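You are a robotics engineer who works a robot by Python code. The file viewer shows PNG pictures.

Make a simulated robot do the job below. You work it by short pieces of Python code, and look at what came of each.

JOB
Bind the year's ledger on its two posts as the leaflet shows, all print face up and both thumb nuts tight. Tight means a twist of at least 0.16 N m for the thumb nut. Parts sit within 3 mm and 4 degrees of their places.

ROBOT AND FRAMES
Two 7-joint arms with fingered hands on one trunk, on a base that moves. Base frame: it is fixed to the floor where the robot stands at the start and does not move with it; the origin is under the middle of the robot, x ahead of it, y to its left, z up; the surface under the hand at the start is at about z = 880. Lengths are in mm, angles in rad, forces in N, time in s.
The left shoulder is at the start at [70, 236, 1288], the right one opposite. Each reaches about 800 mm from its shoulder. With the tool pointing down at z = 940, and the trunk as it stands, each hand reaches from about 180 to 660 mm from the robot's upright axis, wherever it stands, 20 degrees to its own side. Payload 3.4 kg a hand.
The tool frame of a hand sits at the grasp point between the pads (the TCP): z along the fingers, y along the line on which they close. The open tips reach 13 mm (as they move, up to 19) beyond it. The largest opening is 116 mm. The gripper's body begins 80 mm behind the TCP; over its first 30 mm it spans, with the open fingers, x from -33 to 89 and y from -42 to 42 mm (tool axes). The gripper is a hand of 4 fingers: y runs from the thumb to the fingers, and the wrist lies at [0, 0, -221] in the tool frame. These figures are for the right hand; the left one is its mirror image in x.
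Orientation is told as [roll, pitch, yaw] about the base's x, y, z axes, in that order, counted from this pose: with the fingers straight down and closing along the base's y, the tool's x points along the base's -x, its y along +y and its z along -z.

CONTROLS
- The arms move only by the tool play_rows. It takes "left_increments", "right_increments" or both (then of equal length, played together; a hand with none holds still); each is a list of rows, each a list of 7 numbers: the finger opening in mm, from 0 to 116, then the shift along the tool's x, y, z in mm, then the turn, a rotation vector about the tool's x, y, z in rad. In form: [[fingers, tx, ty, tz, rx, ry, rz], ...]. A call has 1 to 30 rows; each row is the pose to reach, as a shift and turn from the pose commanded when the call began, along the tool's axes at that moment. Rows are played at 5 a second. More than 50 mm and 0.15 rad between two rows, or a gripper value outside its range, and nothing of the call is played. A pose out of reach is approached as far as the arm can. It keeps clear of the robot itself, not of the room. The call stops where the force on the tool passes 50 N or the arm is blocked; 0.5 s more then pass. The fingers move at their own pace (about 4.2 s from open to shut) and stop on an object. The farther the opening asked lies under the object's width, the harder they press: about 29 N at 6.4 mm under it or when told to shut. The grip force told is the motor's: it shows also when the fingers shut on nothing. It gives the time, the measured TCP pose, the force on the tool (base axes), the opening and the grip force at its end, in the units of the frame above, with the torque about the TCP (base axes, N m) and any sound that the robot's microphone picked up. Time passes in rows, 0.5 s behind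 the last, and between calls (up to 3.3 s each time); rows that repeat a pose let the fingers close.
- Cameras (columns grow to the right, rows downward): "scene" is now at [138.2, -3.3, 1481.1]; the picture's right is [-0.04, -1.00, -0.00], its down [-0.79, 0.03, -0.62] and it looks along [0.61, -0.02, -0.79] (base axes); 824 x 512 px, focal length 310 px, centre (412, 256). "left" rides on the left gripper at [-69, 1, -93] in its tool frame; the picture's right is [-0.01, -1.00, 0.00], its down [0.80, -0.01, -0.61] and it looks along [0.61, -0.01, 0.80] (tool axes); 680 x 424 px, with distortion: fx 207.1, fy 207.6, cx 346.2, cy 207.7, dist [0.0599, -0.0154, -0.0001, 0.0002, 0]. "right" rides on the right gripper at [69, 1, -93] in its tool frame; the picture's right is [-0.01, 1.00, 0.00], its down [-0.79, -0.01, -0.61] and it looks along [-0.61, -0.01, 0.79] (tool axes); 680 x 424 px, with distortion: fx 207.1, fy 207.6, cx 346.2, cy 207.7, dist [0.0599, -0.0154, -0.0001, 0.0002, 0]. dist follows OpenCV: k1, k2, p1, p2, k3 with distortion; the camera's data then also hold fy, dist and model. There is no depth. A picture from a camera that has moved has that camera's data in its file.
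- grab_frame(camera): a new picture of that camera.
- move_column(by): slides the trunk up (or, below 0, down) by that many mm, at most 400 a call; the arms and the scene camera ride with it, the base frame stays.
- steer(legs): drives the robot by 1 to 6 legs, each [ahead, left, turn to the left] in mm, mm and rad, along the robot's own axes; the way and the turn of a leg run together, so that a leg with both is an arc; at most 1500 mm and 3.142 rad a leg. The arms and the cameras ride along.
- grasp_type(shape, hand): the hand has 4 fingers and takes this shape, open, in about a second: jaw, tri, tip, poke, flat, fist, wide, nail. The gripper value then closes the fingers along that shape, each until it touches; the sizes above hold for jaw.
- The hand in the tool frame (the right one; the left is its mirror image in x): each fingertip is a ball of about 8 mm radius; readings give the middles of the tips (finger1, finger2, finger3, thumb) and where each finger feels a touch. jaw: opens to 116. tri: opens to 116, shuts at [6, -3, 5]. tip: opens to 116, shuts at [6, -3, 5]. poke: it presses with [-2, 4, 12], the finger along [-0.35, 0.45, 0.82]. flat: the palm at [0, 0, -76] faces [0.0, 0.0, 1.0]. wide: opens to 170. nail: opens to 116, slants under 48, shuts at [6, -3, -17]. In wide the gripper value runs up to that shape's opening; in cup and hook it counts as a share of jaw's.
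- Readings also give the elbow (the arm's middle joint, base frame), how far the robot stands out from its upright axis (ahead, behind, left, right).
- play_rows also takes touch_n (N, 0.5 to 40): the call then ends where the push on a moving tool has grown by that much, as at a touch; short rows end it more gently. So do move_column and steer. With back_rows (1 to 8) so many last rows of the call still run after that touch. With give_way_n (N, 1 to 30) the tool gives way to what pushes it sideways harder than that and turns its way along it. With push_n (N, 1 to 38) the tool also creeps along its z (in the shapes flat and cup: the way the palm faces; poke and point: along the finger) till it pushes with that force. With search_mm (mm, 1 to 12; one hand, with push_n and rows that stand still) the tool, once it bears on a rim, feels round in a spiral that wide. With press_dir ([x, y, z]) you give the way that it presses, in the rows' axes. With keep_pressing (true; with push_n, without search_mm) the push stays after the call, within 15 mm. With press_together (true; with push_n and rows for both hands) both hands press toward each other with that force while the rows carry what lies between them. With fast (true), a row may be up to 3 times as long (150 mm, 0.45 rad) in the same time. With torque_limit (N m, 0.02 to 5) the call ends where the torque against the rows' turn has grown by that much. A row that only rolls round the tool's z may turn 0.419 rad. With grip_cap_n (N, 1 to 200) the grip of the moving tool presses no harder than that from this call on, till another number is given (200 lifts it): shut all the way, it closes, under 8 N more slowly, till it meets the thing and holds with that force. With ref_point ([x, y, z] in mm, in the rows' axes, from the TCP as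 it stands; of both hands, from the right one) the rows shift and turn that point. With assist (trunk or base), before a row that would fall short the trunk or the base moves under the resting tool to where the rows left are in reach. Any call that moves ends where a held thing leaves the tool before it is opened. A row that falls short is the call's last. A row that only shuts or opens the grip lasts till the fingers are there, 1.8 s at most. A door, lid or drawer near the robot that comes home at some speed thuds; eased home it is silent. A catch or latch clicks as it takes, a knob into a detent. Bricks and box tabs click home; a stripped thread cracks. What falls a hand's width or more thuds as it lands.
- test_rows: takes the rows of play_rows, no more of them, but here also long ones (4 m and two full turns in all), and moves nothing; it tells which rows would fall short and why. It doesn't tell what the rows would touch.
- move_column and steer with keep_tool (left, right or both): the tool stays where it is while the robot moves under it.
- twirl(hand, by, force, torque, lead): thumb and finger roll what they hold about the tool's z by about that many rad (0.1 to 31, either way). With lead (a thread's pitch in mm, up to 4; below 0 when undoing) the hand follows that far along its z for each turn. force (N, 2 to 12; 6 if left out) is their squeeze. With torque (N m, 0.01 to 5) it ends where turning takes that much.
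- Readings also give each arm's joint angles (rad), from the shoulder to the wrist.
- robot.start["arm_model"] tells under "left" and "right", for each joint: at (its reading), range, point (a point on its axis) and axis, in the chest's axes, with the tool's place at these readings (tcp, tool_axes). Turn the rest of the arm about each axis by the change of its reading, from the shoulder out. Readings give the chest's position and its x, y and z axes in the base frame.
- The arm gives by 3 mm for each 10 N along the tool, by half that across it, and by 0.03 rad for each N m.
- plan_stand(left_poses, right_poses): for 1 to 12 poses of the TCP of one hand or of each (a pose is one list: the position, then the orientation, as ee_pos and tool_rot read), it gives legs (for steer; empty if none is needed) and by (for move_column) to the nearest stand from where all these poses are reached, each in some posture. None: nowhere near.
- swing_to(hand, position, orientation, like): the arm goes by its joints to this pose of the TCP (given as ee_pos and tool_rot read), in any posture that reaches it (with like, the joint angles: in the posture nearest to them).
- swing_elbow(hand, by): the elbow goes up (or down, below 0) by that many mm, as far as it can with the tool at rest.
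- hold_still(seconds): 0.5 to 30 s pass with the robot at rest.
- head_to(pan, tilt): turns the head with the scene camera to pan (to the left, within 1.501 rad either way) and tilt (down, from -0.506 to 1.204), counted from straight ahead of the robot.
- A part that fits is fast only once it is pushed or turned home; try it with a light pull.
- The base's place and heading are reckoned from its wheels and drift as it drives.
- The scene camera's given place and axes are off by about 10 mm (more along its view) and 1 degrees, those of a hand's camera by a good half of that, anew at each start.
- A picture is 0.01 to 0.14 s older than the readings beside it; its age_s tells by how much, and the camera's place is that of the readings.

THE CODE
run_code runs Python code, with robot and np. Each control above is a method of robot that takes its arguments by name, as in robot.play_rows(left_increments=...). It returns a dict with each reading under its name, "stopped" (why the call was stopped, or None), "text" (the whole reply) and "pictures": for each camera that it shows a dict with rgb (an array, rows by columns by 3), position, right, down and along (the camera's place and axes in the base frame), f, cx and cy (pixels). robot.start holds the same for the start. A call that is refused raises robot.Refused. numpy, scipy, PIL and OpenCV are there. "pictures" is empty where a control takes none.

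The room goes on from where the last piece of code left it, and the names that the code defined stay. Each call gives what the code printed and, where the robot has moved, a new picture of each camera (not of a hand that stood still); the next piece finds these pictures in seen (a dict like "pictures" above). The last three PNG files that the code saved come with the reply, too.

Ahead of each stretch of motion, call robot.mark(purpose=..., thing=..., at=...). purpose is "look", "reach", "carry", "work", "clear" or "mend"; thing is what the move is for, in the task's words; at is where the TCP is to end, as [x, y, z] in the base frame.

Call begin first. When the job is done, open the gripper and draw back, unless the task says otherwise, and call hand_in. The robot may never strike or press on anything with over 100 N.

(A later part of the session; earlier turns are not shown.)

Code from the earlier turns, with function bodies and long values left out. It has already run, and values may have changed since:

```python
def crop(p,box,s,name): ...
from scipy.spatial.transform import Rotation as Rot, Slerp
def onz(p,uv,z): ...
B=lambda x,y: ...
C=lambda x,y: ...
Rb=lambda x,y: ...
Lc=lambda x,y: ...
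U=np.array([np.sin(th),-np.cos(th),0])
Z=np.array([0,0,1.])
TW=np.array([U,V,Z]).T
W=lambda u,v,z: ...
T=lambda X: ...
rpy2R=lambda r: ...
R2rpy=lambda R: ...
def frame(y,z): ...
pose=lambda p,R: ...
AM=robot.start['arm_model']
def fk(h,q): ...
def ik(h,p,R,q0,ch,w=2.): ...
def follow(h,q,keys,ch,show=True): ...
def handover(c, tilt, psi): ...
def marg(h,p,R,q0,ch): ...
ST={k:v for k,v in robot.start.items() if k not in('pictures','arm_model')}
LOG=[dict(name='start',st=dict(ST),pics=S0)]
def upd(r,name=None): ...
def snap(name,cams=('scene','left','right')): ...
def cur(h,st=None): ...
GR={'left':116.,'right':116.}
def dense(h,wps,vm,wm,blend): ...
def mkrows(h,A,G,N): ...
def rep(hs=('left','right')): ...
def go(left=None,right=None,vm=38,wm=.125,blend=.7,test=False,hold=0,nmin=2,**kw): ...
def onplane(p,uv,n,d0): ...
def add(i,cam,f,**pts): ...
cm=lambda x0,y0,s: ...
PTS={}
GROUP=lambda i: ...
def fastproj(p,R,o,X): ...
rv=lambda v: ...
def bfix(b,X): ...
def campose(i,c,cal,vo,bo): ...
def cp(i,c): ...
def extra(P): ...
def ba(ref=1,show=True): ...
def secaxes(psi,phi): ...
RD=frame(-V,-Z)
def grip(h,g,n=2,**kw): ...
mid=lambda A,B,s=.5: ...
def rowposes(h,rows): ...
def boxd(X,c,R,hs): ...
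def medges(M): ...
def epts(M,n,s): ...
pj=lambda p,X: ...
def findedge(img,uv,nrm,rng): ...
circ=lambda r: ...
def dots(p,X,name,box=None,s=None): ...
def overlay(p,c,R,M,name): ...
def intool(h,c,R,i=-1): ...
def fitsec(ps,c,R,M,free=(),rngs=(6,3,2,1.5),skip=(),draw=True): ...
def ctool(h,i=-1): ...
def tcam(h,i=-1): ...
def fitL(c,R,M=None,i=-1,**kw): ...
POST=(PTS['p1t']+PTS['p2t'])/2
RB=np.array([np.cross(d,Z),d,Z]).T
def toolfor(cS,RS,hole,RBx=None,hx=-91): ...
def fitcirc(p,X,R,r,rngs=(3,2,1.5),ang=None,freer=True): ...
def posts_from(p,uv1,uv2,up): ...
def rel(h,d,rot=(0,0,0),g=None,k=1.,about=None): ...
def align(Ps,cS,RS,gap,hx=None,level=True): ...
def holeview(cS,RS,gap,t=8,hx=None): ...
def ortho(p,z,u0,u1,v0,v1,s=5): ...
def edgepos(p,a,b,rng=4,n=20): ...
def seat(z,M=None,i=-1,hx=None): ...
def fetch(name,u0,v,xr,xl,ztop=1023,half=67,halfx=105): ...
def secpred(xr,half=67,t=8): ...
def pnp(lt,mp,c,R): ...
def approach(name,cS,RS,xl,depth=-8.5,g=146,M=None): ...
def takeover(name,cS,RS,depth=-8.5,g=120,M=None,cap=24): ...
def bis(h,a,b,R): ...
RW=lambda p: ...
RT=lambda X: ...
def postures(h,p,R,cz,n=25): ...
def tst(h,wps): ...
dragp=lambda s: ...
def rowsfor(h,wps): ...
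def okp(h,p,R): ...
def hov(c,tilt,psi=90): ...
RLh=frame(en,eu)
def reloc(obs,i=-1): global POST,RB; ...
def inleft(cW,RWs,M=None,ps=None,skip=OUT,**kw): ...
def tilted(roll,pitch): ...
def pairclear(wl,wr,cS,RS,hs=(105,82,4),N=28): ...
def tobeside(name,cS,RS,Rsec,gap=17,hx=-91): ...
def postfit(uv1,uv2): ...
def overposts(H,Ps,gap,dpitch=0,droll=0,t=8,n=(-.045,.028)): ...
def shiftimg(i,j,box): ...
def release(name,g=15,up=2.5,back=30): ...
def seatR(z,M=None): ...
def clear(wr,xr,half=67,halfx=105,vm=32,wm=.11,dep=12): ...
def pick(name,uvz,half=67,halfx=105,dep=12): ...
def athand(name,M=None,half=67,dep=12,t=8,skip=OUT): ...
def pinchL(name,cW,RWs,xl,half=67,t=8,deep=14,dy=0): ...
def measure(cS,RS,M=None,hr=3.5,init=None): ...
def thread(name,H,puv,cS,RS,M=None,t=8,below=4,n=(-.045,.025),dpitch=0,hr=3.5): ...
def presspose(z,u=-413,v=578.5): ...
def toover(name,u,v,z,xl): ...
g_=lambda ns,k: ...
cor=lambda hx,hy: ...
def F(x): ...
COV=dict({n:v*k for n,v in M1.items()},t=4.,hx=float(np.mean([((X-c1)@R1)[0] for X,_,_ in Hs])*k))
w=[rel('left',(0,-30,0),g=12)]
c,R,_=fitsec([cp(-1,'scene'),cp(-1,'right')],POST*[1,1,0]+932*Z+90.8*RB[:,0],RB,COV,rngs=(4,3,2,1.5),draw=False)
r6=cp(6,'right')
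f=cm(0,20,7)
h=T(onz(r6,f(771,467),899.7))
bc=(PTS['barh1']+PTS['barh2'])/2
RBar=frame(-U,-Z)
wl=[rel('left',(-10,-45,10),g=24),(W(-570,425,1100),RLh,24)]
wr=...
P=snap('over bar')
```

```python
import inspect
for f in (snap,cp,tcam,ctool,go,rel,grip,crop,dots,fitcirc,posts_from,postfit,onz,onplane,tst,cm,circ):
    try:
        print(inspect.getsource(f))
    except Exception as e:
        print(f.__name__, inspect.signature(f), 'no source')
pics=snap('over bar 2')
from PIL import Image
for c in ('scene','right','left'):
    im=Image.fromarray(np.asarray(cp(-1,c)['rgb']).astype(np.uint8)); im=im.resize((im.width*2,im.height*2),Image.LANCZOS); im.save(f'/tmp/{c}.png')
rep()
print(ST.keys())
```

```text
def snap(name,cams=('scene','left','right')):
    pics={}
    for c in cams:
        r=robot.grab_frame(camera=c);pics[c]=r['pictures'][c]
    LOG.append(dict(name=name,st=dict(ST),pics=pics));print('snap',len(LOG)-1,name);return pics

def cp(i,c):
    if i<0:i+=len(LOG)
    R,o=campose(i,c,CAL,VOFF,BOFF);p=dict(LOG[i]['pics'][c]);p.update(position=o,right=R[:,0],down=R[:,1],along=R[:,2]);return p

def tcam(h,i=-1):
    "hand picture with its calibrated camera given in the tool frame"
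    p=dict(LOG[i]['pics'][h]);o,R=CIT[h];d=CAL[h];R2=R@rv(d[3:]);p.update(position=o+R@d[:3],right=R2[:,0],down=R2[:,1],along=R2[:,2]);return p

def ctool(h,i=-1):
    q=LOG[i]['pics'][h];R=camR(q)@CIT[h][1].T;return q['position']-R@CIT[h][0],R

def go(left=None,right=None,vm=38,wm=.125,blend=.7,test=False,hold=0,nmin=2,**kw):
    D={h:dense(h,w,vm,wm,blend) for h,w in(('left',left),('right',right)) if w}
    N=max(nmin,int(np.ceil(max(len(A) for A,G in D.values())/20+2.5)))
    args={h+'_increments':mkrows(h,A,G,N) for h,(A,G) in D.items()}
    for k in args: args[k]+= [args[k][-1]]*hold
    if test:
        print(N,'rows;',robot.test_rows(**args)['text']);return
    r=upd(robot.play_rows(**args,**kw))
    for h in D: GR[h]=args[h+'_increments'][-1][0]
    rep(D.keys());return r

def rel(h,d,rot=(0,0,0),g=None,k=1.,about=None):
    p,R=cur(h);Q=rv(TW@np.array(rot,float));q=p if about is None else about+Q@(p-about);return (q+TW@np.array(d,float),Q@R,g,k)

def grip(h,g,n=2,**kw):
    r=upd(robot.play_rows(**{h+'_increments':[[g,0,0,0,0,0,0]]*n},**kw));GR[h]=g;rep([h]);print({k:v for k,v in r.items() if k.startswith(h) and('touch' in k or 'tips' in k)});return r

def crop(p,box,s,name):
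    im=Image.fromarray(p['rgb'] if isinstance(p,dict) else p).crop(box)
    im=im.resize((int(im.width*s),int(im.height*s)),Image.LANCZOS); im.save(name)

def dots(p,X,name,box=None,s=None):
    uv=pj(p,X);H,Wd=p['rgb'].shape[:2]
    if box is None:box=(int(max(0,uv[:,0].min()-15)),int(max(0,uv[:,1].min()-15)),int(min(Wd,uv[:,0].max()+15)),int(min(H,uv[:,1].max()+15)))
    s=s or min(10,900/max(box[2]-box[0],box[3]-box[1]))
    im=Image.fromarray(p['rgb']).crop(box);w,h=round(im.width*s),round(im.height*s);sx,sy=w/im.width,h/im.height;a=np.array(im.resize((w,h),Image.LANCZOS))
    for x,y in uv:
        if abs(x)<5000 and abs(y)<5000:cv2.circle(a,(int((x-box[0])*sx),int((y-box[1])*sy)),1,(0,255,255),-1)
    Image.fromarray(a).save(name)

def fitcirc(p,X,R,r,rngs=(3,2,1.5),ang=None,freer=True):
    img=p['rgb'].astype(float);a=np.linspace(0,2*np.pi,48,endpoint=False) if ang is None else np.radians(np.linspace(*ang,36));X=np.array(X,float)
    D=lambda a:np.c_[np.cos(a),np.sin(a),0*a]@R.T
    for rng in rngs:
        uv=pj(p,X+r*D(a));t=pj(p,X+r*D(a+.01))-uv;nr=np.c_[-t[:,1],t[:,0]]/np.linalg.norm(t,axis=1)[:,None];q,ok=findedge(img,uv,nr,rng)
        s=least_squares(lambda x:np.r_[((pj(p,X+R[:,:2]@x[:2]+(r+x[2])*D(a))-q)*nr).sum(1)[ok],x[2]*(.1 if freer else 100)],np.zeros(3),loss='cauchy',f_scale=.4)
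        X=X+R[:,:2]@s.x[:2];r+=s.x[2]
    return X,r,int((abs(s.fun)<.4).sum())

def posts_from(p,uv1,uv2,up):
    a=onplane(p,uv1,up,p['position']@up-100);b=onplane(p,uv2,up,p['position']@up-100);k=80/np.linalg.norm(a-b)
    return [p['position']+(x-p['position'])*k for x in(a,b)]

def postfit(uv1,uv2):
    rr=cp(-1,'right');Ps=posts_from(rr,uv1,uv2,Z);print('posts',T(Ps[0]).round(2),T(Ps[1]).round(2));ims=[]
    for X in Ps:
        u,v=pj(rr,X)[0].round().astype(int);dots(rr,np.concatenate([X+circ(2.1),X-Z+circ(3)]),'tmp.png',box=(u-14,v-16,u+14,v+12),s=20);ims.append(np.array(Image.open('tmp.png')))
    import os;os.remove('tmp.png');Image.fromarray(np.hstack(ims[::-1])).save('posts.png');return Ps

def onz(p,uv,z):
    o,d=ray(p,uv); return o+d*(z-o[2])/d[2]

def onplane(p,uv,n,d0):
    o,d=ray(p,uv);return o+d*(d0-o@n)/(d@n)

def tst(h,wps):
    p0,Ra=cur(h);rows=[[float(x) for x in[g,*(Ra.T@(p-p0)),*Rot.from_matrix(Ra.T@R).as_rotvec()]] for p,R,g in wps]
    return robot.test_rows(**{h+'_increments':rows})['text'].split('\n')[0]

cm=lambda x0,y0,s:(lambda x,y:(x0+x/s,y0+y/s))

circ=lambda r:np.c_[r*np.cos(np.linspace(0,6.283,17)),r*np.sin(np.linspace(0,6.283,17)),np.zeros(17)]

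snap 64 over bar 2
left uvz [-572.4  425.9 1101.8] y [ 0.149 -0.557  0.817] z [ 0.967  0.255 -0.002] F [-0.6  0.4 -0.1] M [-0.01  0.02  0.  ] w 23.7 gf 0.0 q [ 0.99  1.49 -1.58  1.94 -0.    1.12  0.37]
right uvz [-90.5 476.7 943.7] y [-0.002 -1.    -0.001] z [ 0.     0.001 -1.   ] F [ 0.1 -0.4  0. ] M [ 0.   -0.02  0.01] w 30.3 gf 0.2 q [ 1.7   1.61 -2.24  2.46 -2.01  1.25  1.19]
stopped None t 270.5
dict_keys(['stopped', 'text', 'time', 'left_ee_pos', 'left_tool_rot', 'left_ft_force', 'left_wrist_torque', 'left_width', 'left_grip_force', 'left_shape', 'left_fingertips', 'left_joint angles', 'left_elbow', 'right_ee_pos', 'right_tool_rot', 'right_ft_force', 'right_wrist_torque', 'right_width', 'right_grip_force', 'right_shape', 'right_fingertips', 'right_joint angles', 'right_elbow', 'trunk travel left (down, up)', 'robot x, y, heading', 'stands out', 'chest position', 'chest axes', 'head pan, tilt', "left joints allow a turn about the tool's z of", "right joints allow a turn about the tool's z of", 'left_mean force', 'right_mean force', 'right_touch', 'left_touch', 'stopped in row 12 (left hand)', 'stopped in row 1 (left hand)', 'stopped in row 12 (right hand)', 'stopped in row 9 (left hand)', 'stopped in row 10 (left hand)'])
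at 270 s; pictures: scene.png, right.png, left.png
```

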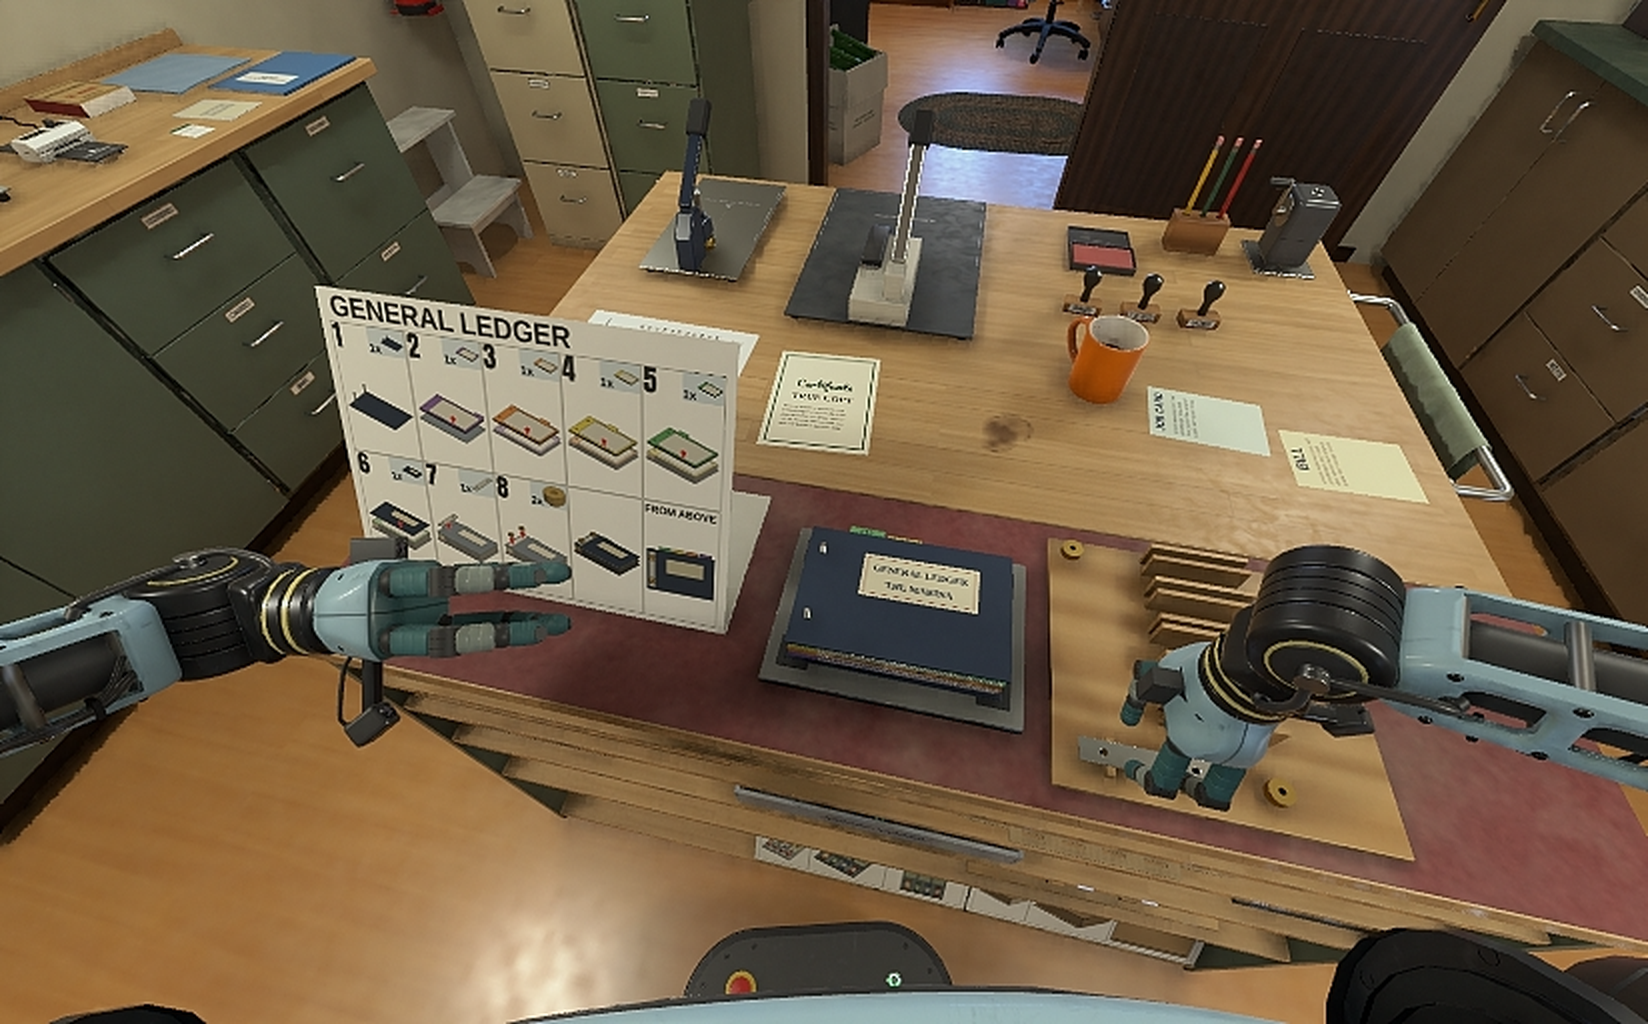

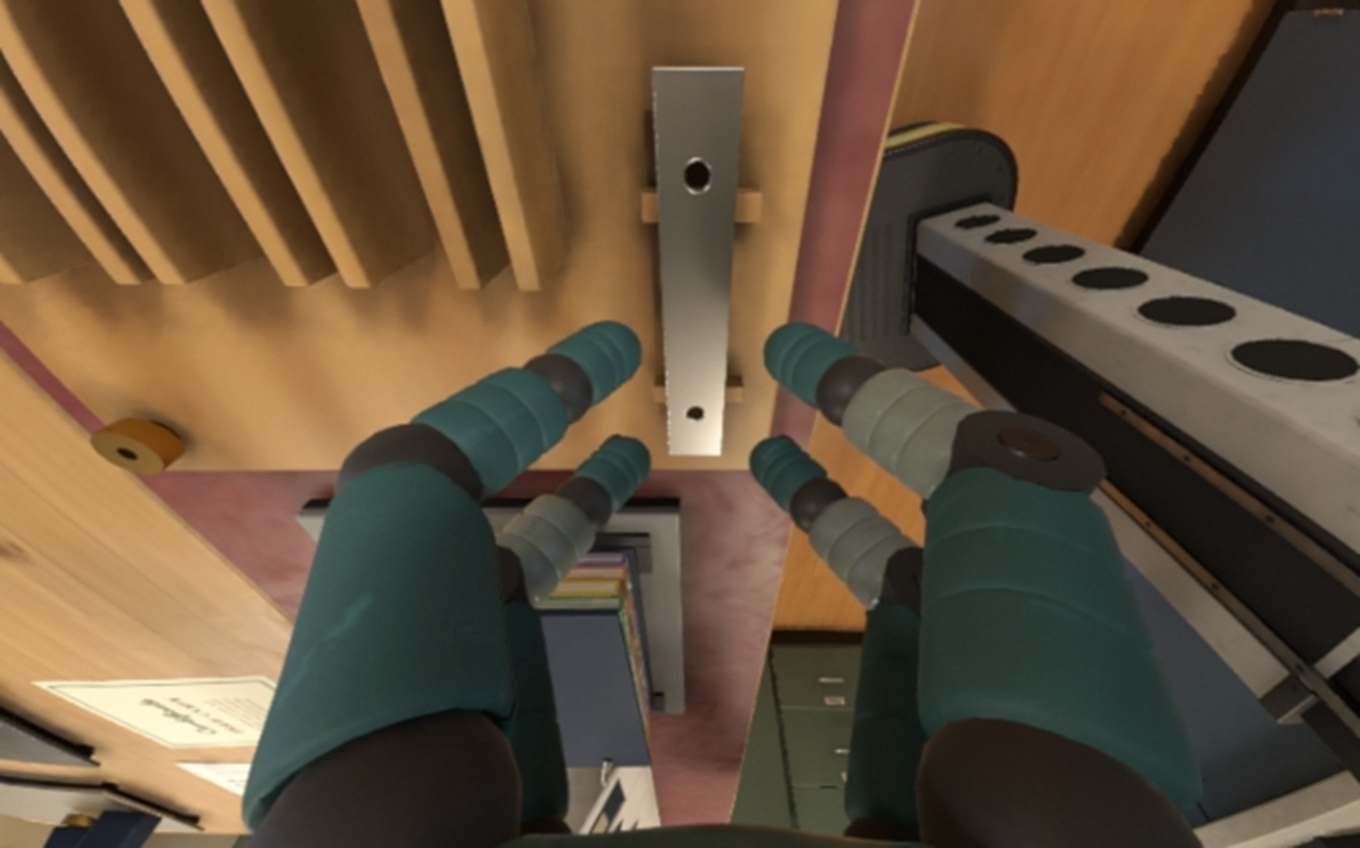

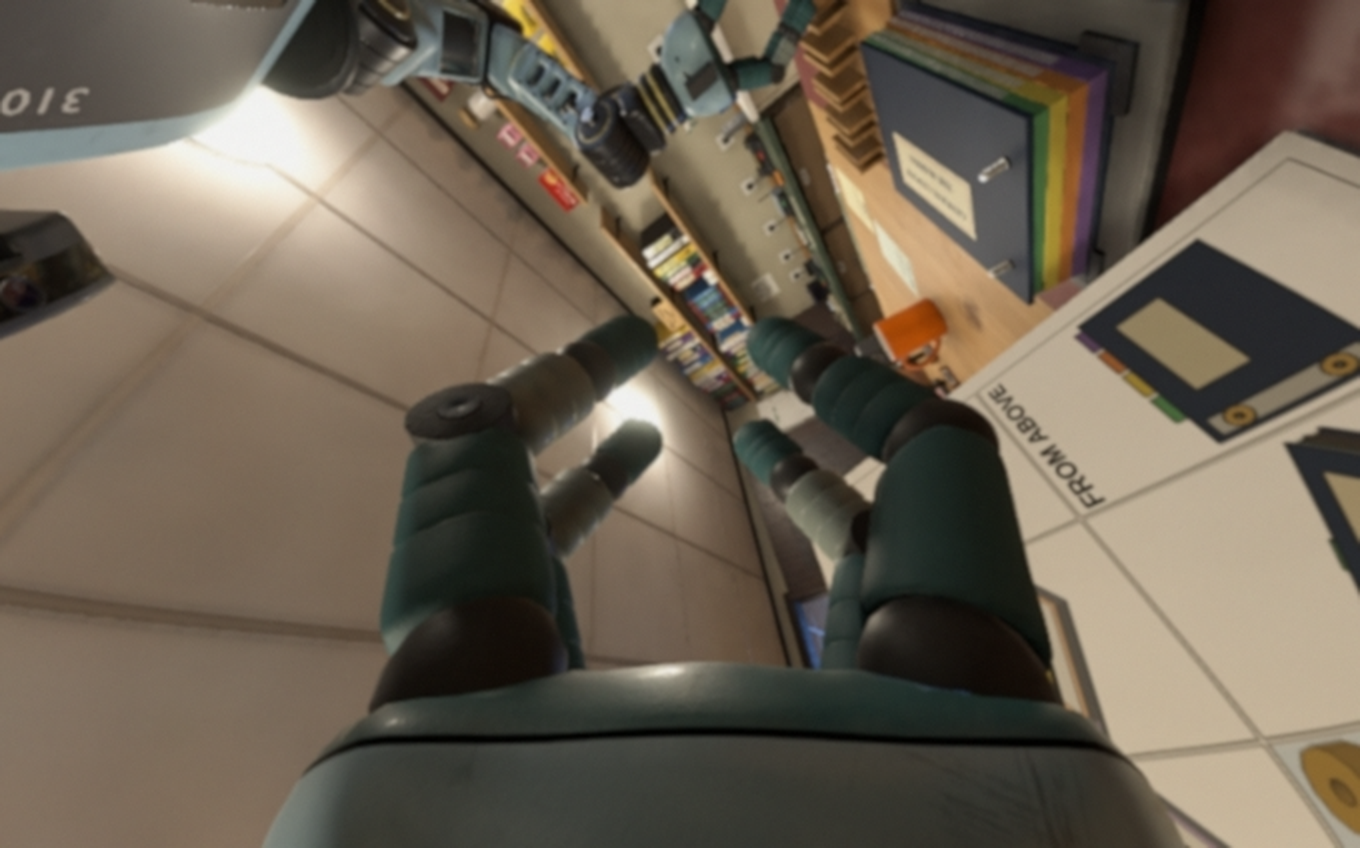

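```python
rr=cp(-1,'right');c_=cm(230,20,5)
Hs=posts_from(rr,c_(594,338),c_(588,933),Z)
print([T(h).round(1) for h in Hs])
zb=Hs[0][2]
for q in [(481,68),(712,68),(524,1038),(653,1038)]: print(T(onz(rr,c_(*q),zb)).round(1))
print('wall top', T(onz(rr,c_(198,626),925)).round(1), 'wall bottom', T(onz(rr,(567/2,243/2),887.5)).round(1))
print('rails',[T(onz(rr,(x/2,y/2),zb-3)).round(1) for x,y in[(642,191),(642,221),(762,191),(761,221),(654,390),(654,402),(743,390),(742,402)]])
print('tool',T(ctool('right')[0]).round(1), (TW.T@ctool('right')[1]).round(3))
print(ST['right_fingertips'])
for h in Hs: print([ (T(x).round(2) if i==0 else x) for i,x in enumerate(fitcirc(rr,h,TW,3.5))])
crop(rr,(200,20,440,260),4.5,'/tmp/a.png')
```

```text
[array([-37.9, 478.9, 899.8]), array([-117.9,  479.1,  899.8])]
[-16.4 489.7 899.8]
[-16.4 467.9 899.8]
[-140.1  489.8  899.8]
[-140.   468.   899.8]
wall top [-60.2 519.3 925. ] wall bottom [-58.6 520.9 887.5]
rails [array([-42.2, 494.5, 896.8]), array([-49.8, 495.1, 896.8]), array([-42.2, 460.7, 896.8]), array([-49.8, 460.1, 896.8]), array([-109.1,  494.9,  896.8]), array([-114.8,  495.2,  896.8]), array([-109. ,  460.8,  896.8]), array([-114.6,  460.7,  896.8])]
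tool [-89.9 477.9 942.6] [[ 1.    -0.003  0.003]
 [-0.003 -1.     0.004]
 [ 0.003 -0.004 -1.   ]]
[[19.2, 22.7, 4.3], [-18.3, 22.4, 4.9], [-18.9, -23.0, 4.7], [19.1, -23.5, 4.2]]
[array([-38.13, 478.99, 899.78]), np.float64(3.2369174122209605), 49]
[array([-118.09,  478.93,  899.78]), np.float64(3.1645024264081587), 47]
at 270 s; pictures: a.png
```

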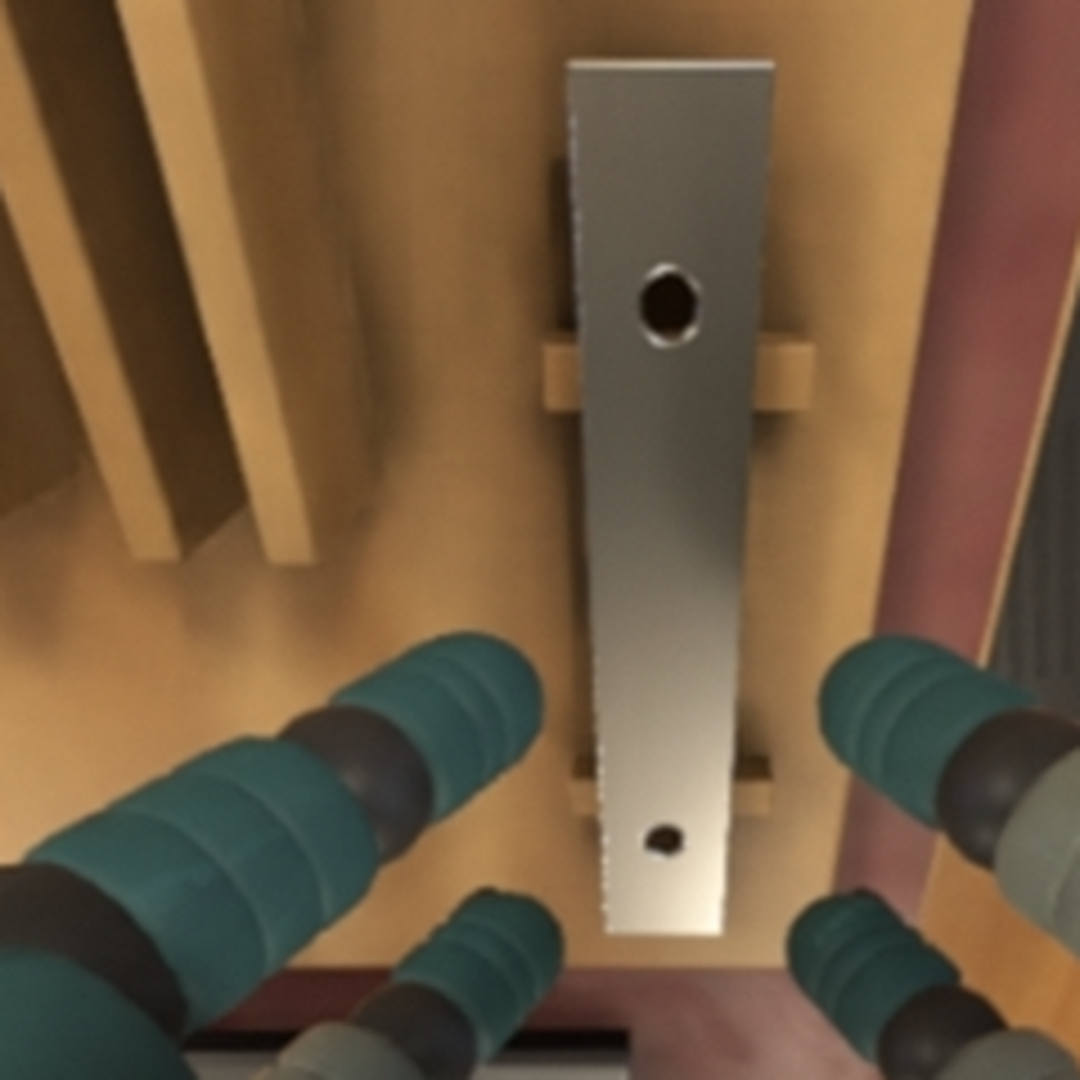

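```python
tc=tcam('right');c2=cm(200,20,4.5)
for q in [(480,632),(430,641),(380,672),(335,702),(300,715),(275,738),(230,738),(150,775),(100,815),(40,850),(0,862)]:
    print(q,onplane(tc,c2(*q),np.array([1.,0,0]),19.).round(1))
for q in [(470,700),(350,780),(0,1000),(890,700),(1010,785)]:
    print('c',q,onplane(tc,c2(*q),np.array([1.,0,0]),19.).round(1))
print(onplane(tc,(407/2,490/2),np.array([1.,0,0]),19.).round(1))
```

```text
(480, 632) [ 19.  -24.6  23.3]
(430, 641) [ 19.  -30.4  20.6]
(380, 672) [ 19.  -34.5  12.2]
(335, 702) [ 19.  -37.7   5. ]
(300, 715) [ 19.  -40.6   2. ]
(275, 738) [ 19.  -41.7  -2.8]
(230, 738) [ 19.  -46.2  -2.9]
(150, 775) [ 19.  -51.3  -9.9]
(100, 815) [ 19.  -52.8 -16.5]
(40, 850) [ 19.  -55.4 -21.8]
(0, 862) [ 19.  -57.8 -23.4]
c (470, 700) [ 19.  -23.1   5.7]
c (350, 780) [ 19.  -32.1 -10.5]
c (0, 1000) [ 19.  -49.1 -39.2]
c (890, 700) [19.  23.7  6.1]
c (1010, 785) [ 19.   31.8 -10.9]
[ 19.  -47.4 -40.4]
at 270 s; pictures: none, as the robot has not moved
```

```python
robot.mark(purpose='reach',thing='clamp bar',at=[float(x) for x in W(-108,479,903.6)])
go(right=[rel('right',(-17,1.1,-14),g=30,k=.7),rel('right',(-18,1.1,-39),g=30,k=.5)],blend=.25)
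grip('right',12,3,grip_cap_n=14)
snap('bar gripped')
tc=tcam('right');crop(tc,(220,0,460,280),4,'/tmp/a.png')
```

```text
right uvz [-107.4  477.9  902.1] y [-0.002 -1.    -0.001] z [ 0.002  0.001 -1.   ] F [ 0.1 -0.6 -0.1] M [ 0.01  0.   -0.02] w 30.3 gf 0.0 q [ 1.49  1.44 -2.17  2.37 -2.1   1.13  1.32]
stopped None t 272.0
right uvz [-107.3  477.8  902. ] y [-0.002 -1.    -0.001] z [ 0.     0.001 -1.   ] F [0.2 0.1 0.1] M [0.01 0.01 0.01] w 18.5 gf 13.7 q [ 1.49  1.44 -2.17  2.37 -2.1   1.13  1.32]
stopped None t 273.6
{'right_fingertips': [[19.1, 16.6, 3.8], [-19.5, 16.4, 4.5], [-19.2, -15.5, 3.7], [19.7, -14.7, 3.7]], 'right_touch': [[19.5, 12.4, 4.1], [-18.2, 10.5, 3.9], [-18.7, -11.1, 4.0], [18.9, -9.9, 3.9]]}
snap 65 bar gripped
at 274 s; pictures: scene, right, a.png
```

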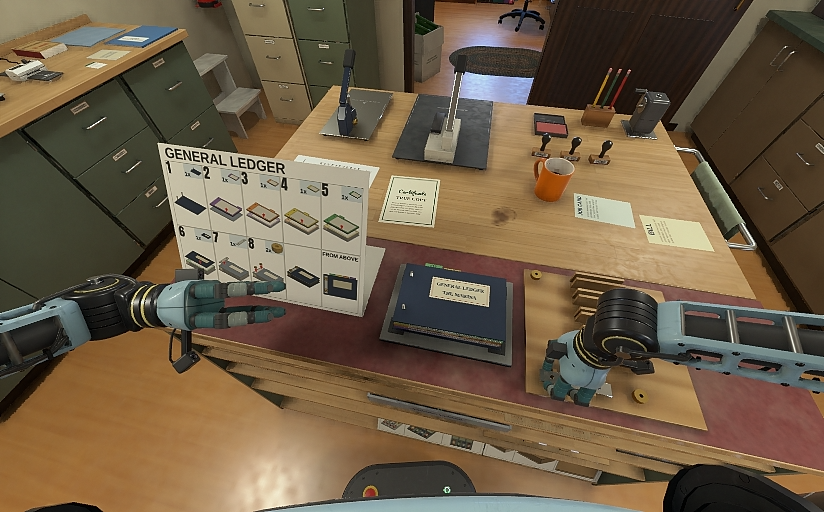

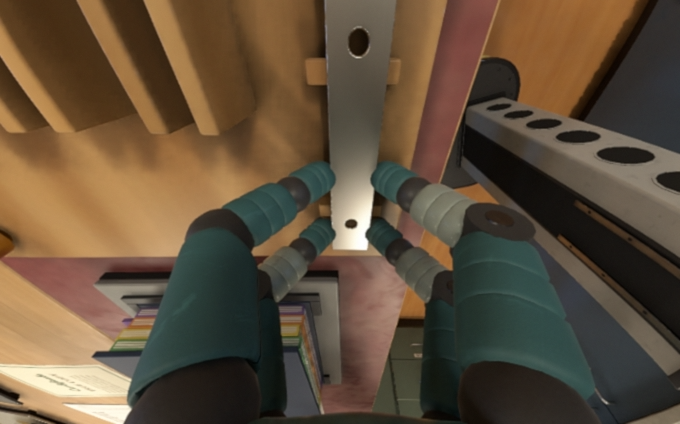

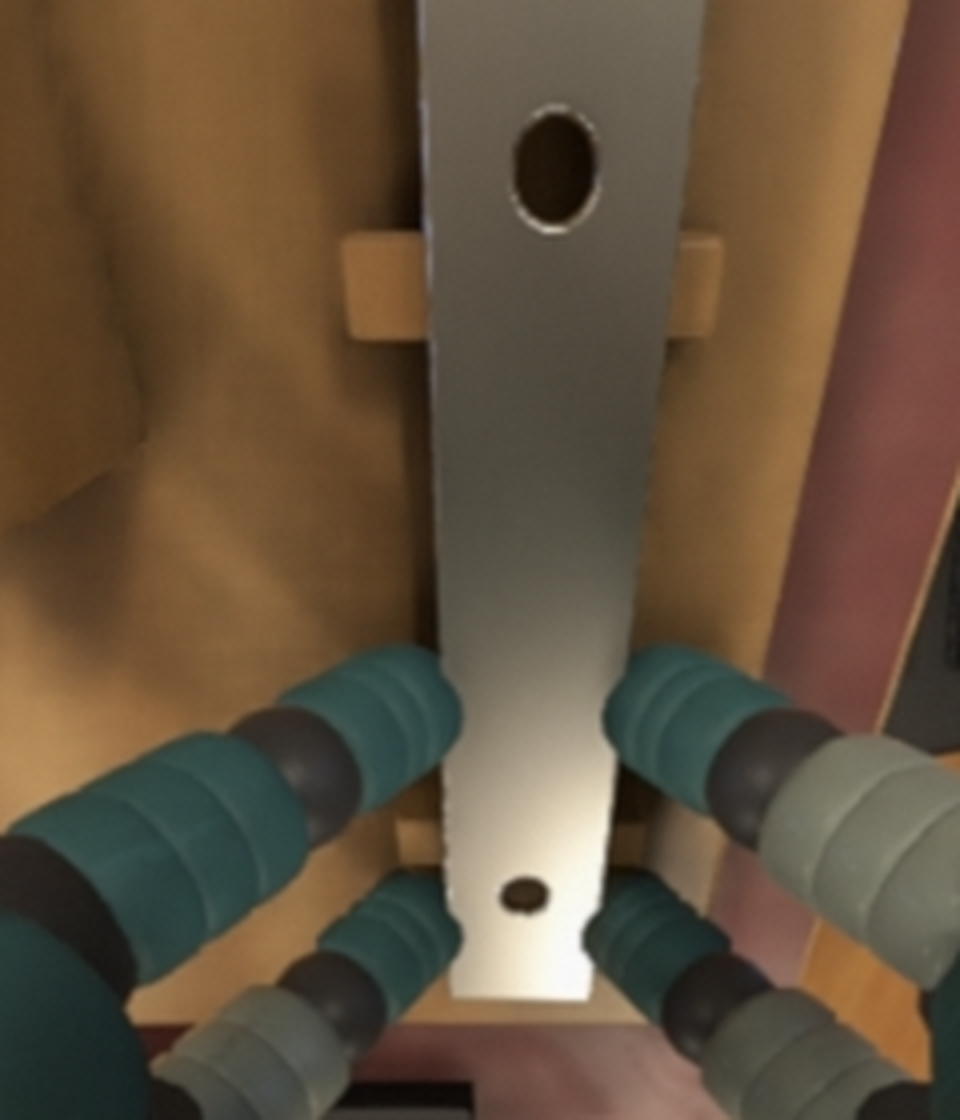

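```python
c_=cm(220,0,4);tc=tcam('right')
HB=posts_from(tc,c_(555,168),c_(525,895),np.array([0,0,-1.]));print(np.round(HB,2))
for h in HB: print(fitcirc(tc,h,np.eye(3),3.4))
d=HB[0]-HB[1];ang=np.arctan2(d[1],d[0]);print(np.degrees(ang))
RB2=RBar@rv(np.array([0,0,-ang]))
pT=W(-408.4+21,581,945.3+18)-RB2@((HB[0]+HB[1])/2)
print(T(pT))
wp=[rel('right',(-4,2,35),k=.6),(W(-150,500,978),mid(RD,RB2,.12),None),(W(-300,575,988),mid(RD,RB2,.7),None),(pT,RB2,None,.8)]
go(right=wp,test=True)
```

```text
[[70.05  1.71  2.23]
 [-9.94  0.83  2.23]]
(array([69.894,  1.699,  2.234]), np.float64(3.4131104419557023), 46)
(array([-10.188,   0.827,   2.234]), np.float64(3.5205796629756683), 49)
0.6305777868005336
[-386.462  611.066  965.534]
18 rows; every row is in reach
right fingertips at the last pose, as now bent (base frame): [[675.0, 242.0, 962.0], [712.0, 232.0, 962.0], [704.0, 201.0, 962.0], [668.0, 211.0, 962.0]]
at 274 s; pictures: scene
```

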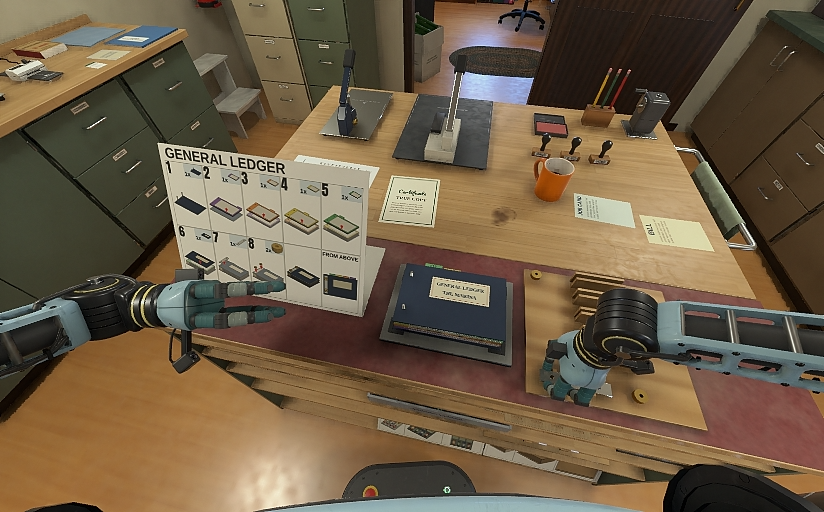

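```python
robot.mark(purpose='carry',thing='clamp bar',at=[float(x) for x in W(-407.5,611,944.5)])
go(right=wp)
snap('bar beside posts')
tc=tcam('right');crop(tc,(280,0,480,270),4,'/tmp/a.png');crop(cp(-1,'left'),(400,20,580,190),6,'/tmp/b.png')
```

```text
right uvz [-387.7  613.7  966.1] y [-1.    -0.005 -0.005] z [ 0.005  0.001 -1.   ] F [-0.5 -0.3 -0.6] M [-0.   -0.02  0.01] w 18.6 gf 14.3 q [ 1.48  0.35 -1.76  1.48 -1.64  1.35  2.97]
stopped None t 278.2
snap 66 bar beside posts
at 278 s; pictures: scene, right, a.png, b.png
```

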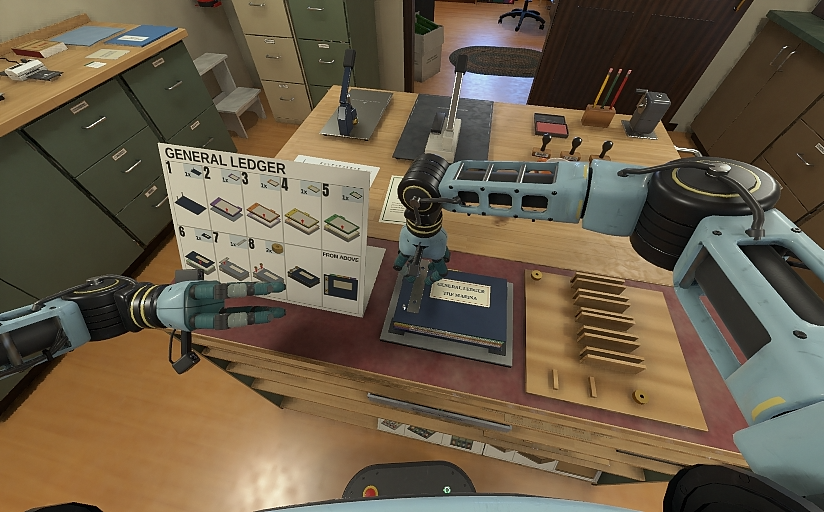

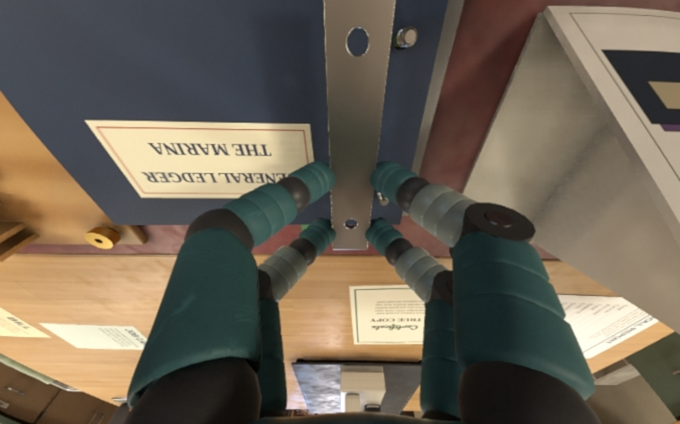

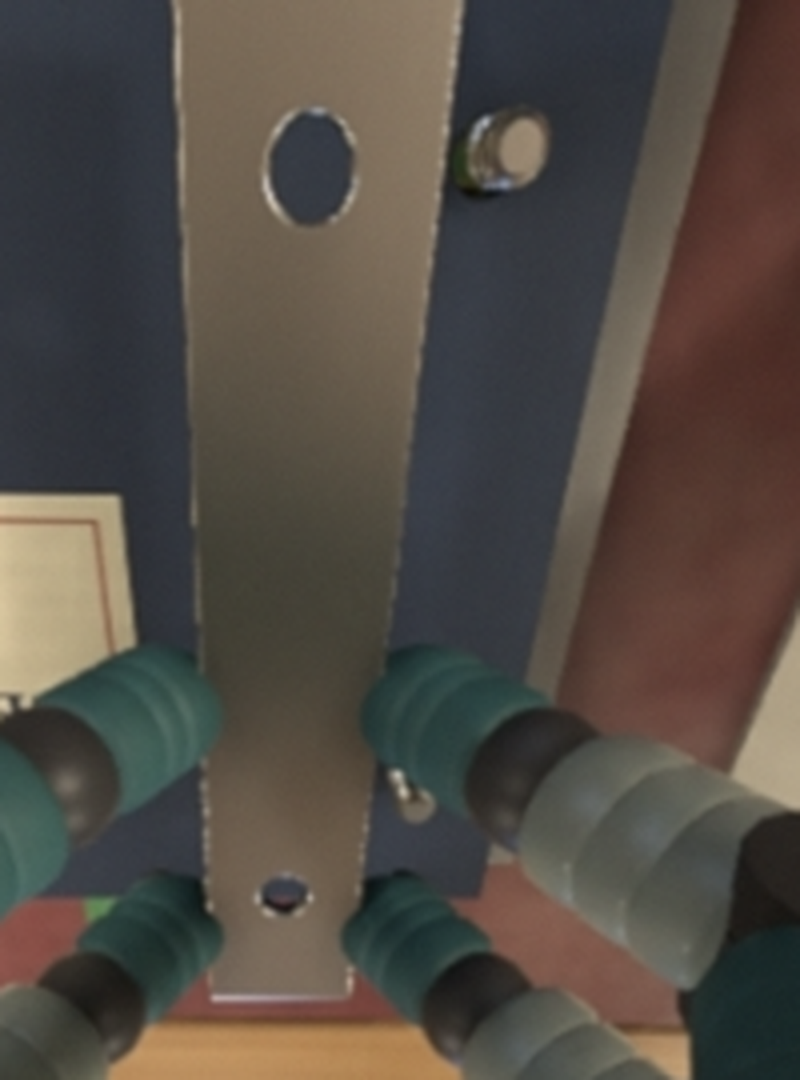

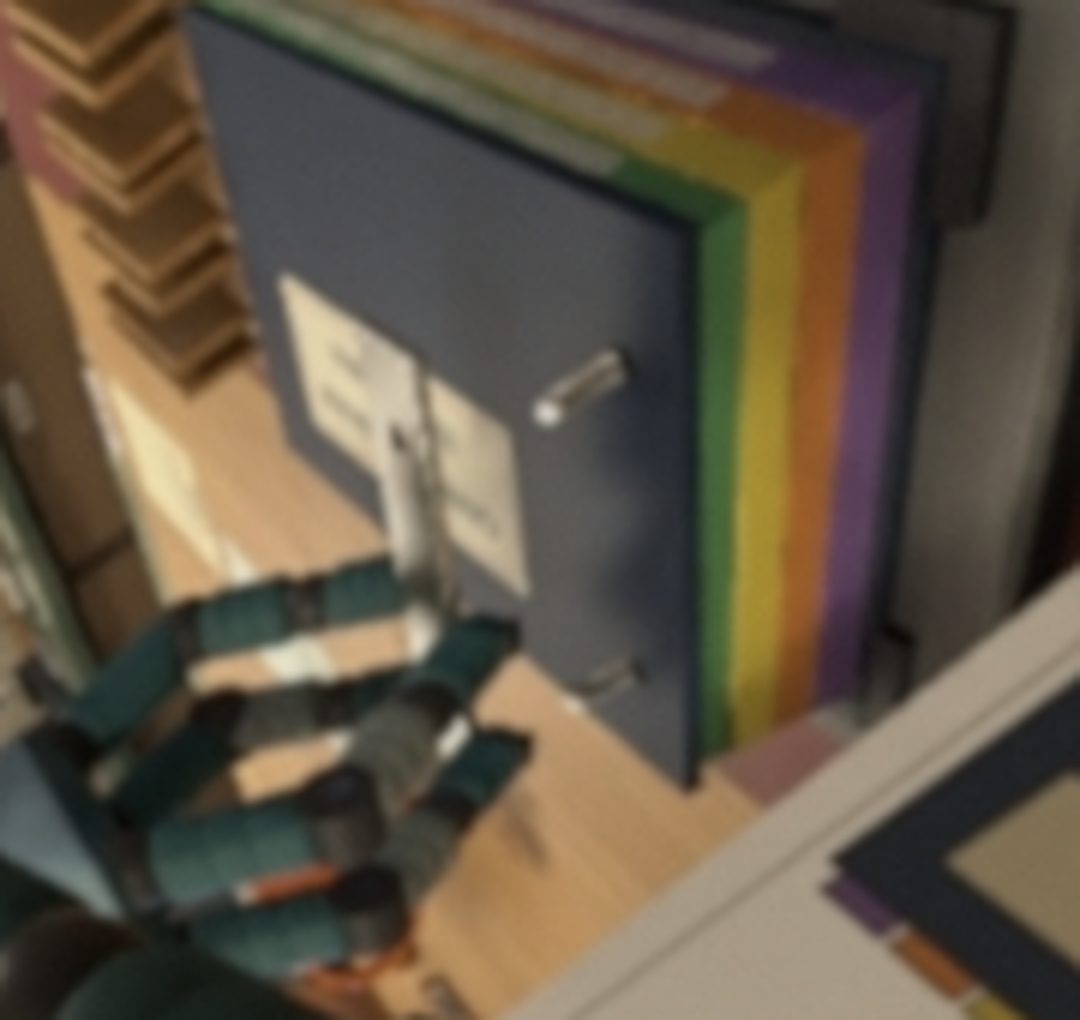

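```python
c_=cm(280,0,4);tc=tcam('right');rr=cp(-1,'right')
Ps=postfit(c_(523,146),c_(417,806))
pc,Rc=ctool('right');print('tool',T(pc).round(2),(TW.T@Rc).round(4))
HB2=[fitcirc(tc,h,np.eye(3),3.4)[0] for h in HB];print(np.round(HB2,2))
HBm=posts_from(tc,c_(311.5,166.5),c_(285,895),np.array([0,0,-1.]));print(np.round(HBm,2))
Hw=[pc+Rc@h for h in HBm];print('holes',[T(h).round(2) for h in Hw]);print('delta',[T(p-h).round(2) for p,h in zip(Ps,Hw)])
print(ST["right joints allow a turn about the tool's z of"],AM['right']['range'])
```

```text
posts [-408.32  541.1   944.14] [-408.16  621.1   944.14]
tool [-385.85  613.05  966.08] [[ 0.007 -1.     0.005]
 [-1.    -0.007 -0.   ]
 [ 0.    -0.005 -1.   ]]
[[ 69.87   1.43   2.23]
 [-10.05   0.69   2.23]]
[[70.14  1.41  2.13]
 [-9.86  0.82  2.13]]
holes [array([-386.73,  542.9 ,  963.96]), array([-386.74,  622.9 ,  963.94])]
delta [array([-21.59,  -1.8 , -19.82]), array([-21.42,  -1.8 , -19.8 ])]
[0.0, -5.934] [[-1.15192, 2.96706], [-0.40143, 2.56563], [-2.56563, 2.56563], [0.03491, 2.51327], [-2.86234, 2.86234], [-2.00713, 2.00713], [-3.00197, 3.00197]]
at 278 s; pictures: posts.png
```

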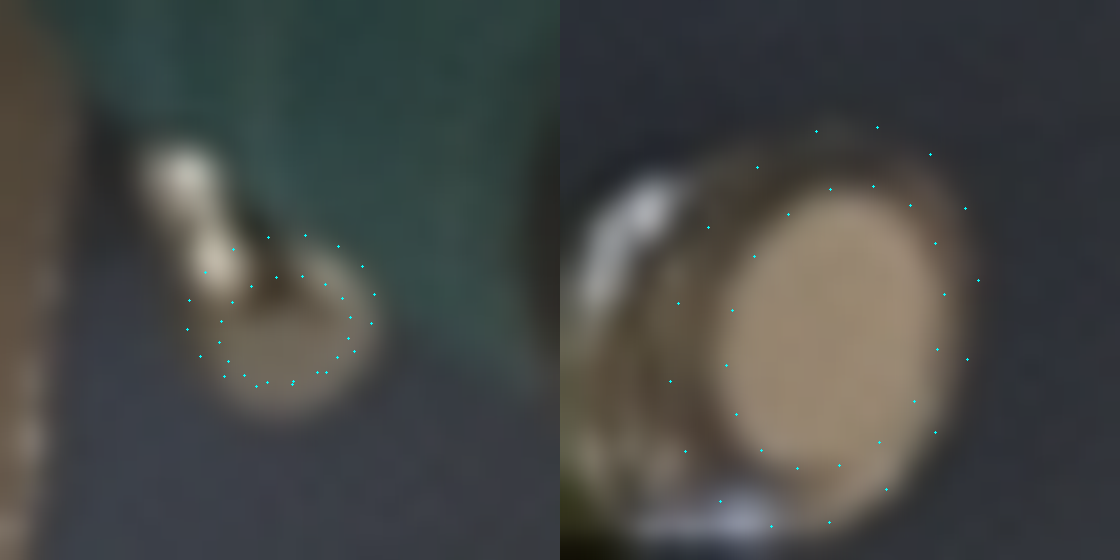

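```python
go(right=[rel('right',(-19,-1.5,-6),k=.5),rel('right',(-21.4,-1.6,-13.4),k=.25)],blend=.2)
snap('bar over posts')
tc=tcam('right');crop(tc,(330,15,390,75),15,'/tmp/a.png');crop(tc,(320,190,380,250),15,'/tmp/c.png');crop(cp(-1,'left'),(450,50,550,160),9,'/tmp/b.png')
pc,Rc=ctool('right');print('tool',T(pc).round(2),(TW.T@Rc).round(4));print([T(pc+Rc@h).round(2) for h in HBm])
```

```text
right uvz [-407.   610.3  952. ] y [-1.    -0.005 -0.005] z [ 0.005  0.001 -1.   ] F [-0.6  0.7 -1.6] M [ 0.02  0.   -0.02] w 18.6 gf 14.0 q [ 1.45  0.27 -1.76  1.4  -1.65  1.33  2.97]
stopped None t 279.6
snap 67 bar over posts
tool [-406.51  610.27  953.08] [[ 0.006 -1.     0.006]
 [-1.    -0.006 -0.002]
 [ 0.002 -0.006 -1.   ]]
[array([-407.47,  540.11,  951.07]), array([-407.39,  620.11,  950.93])]
at 280 s; pictures: scene, right, a.png, c.png, b.png
```

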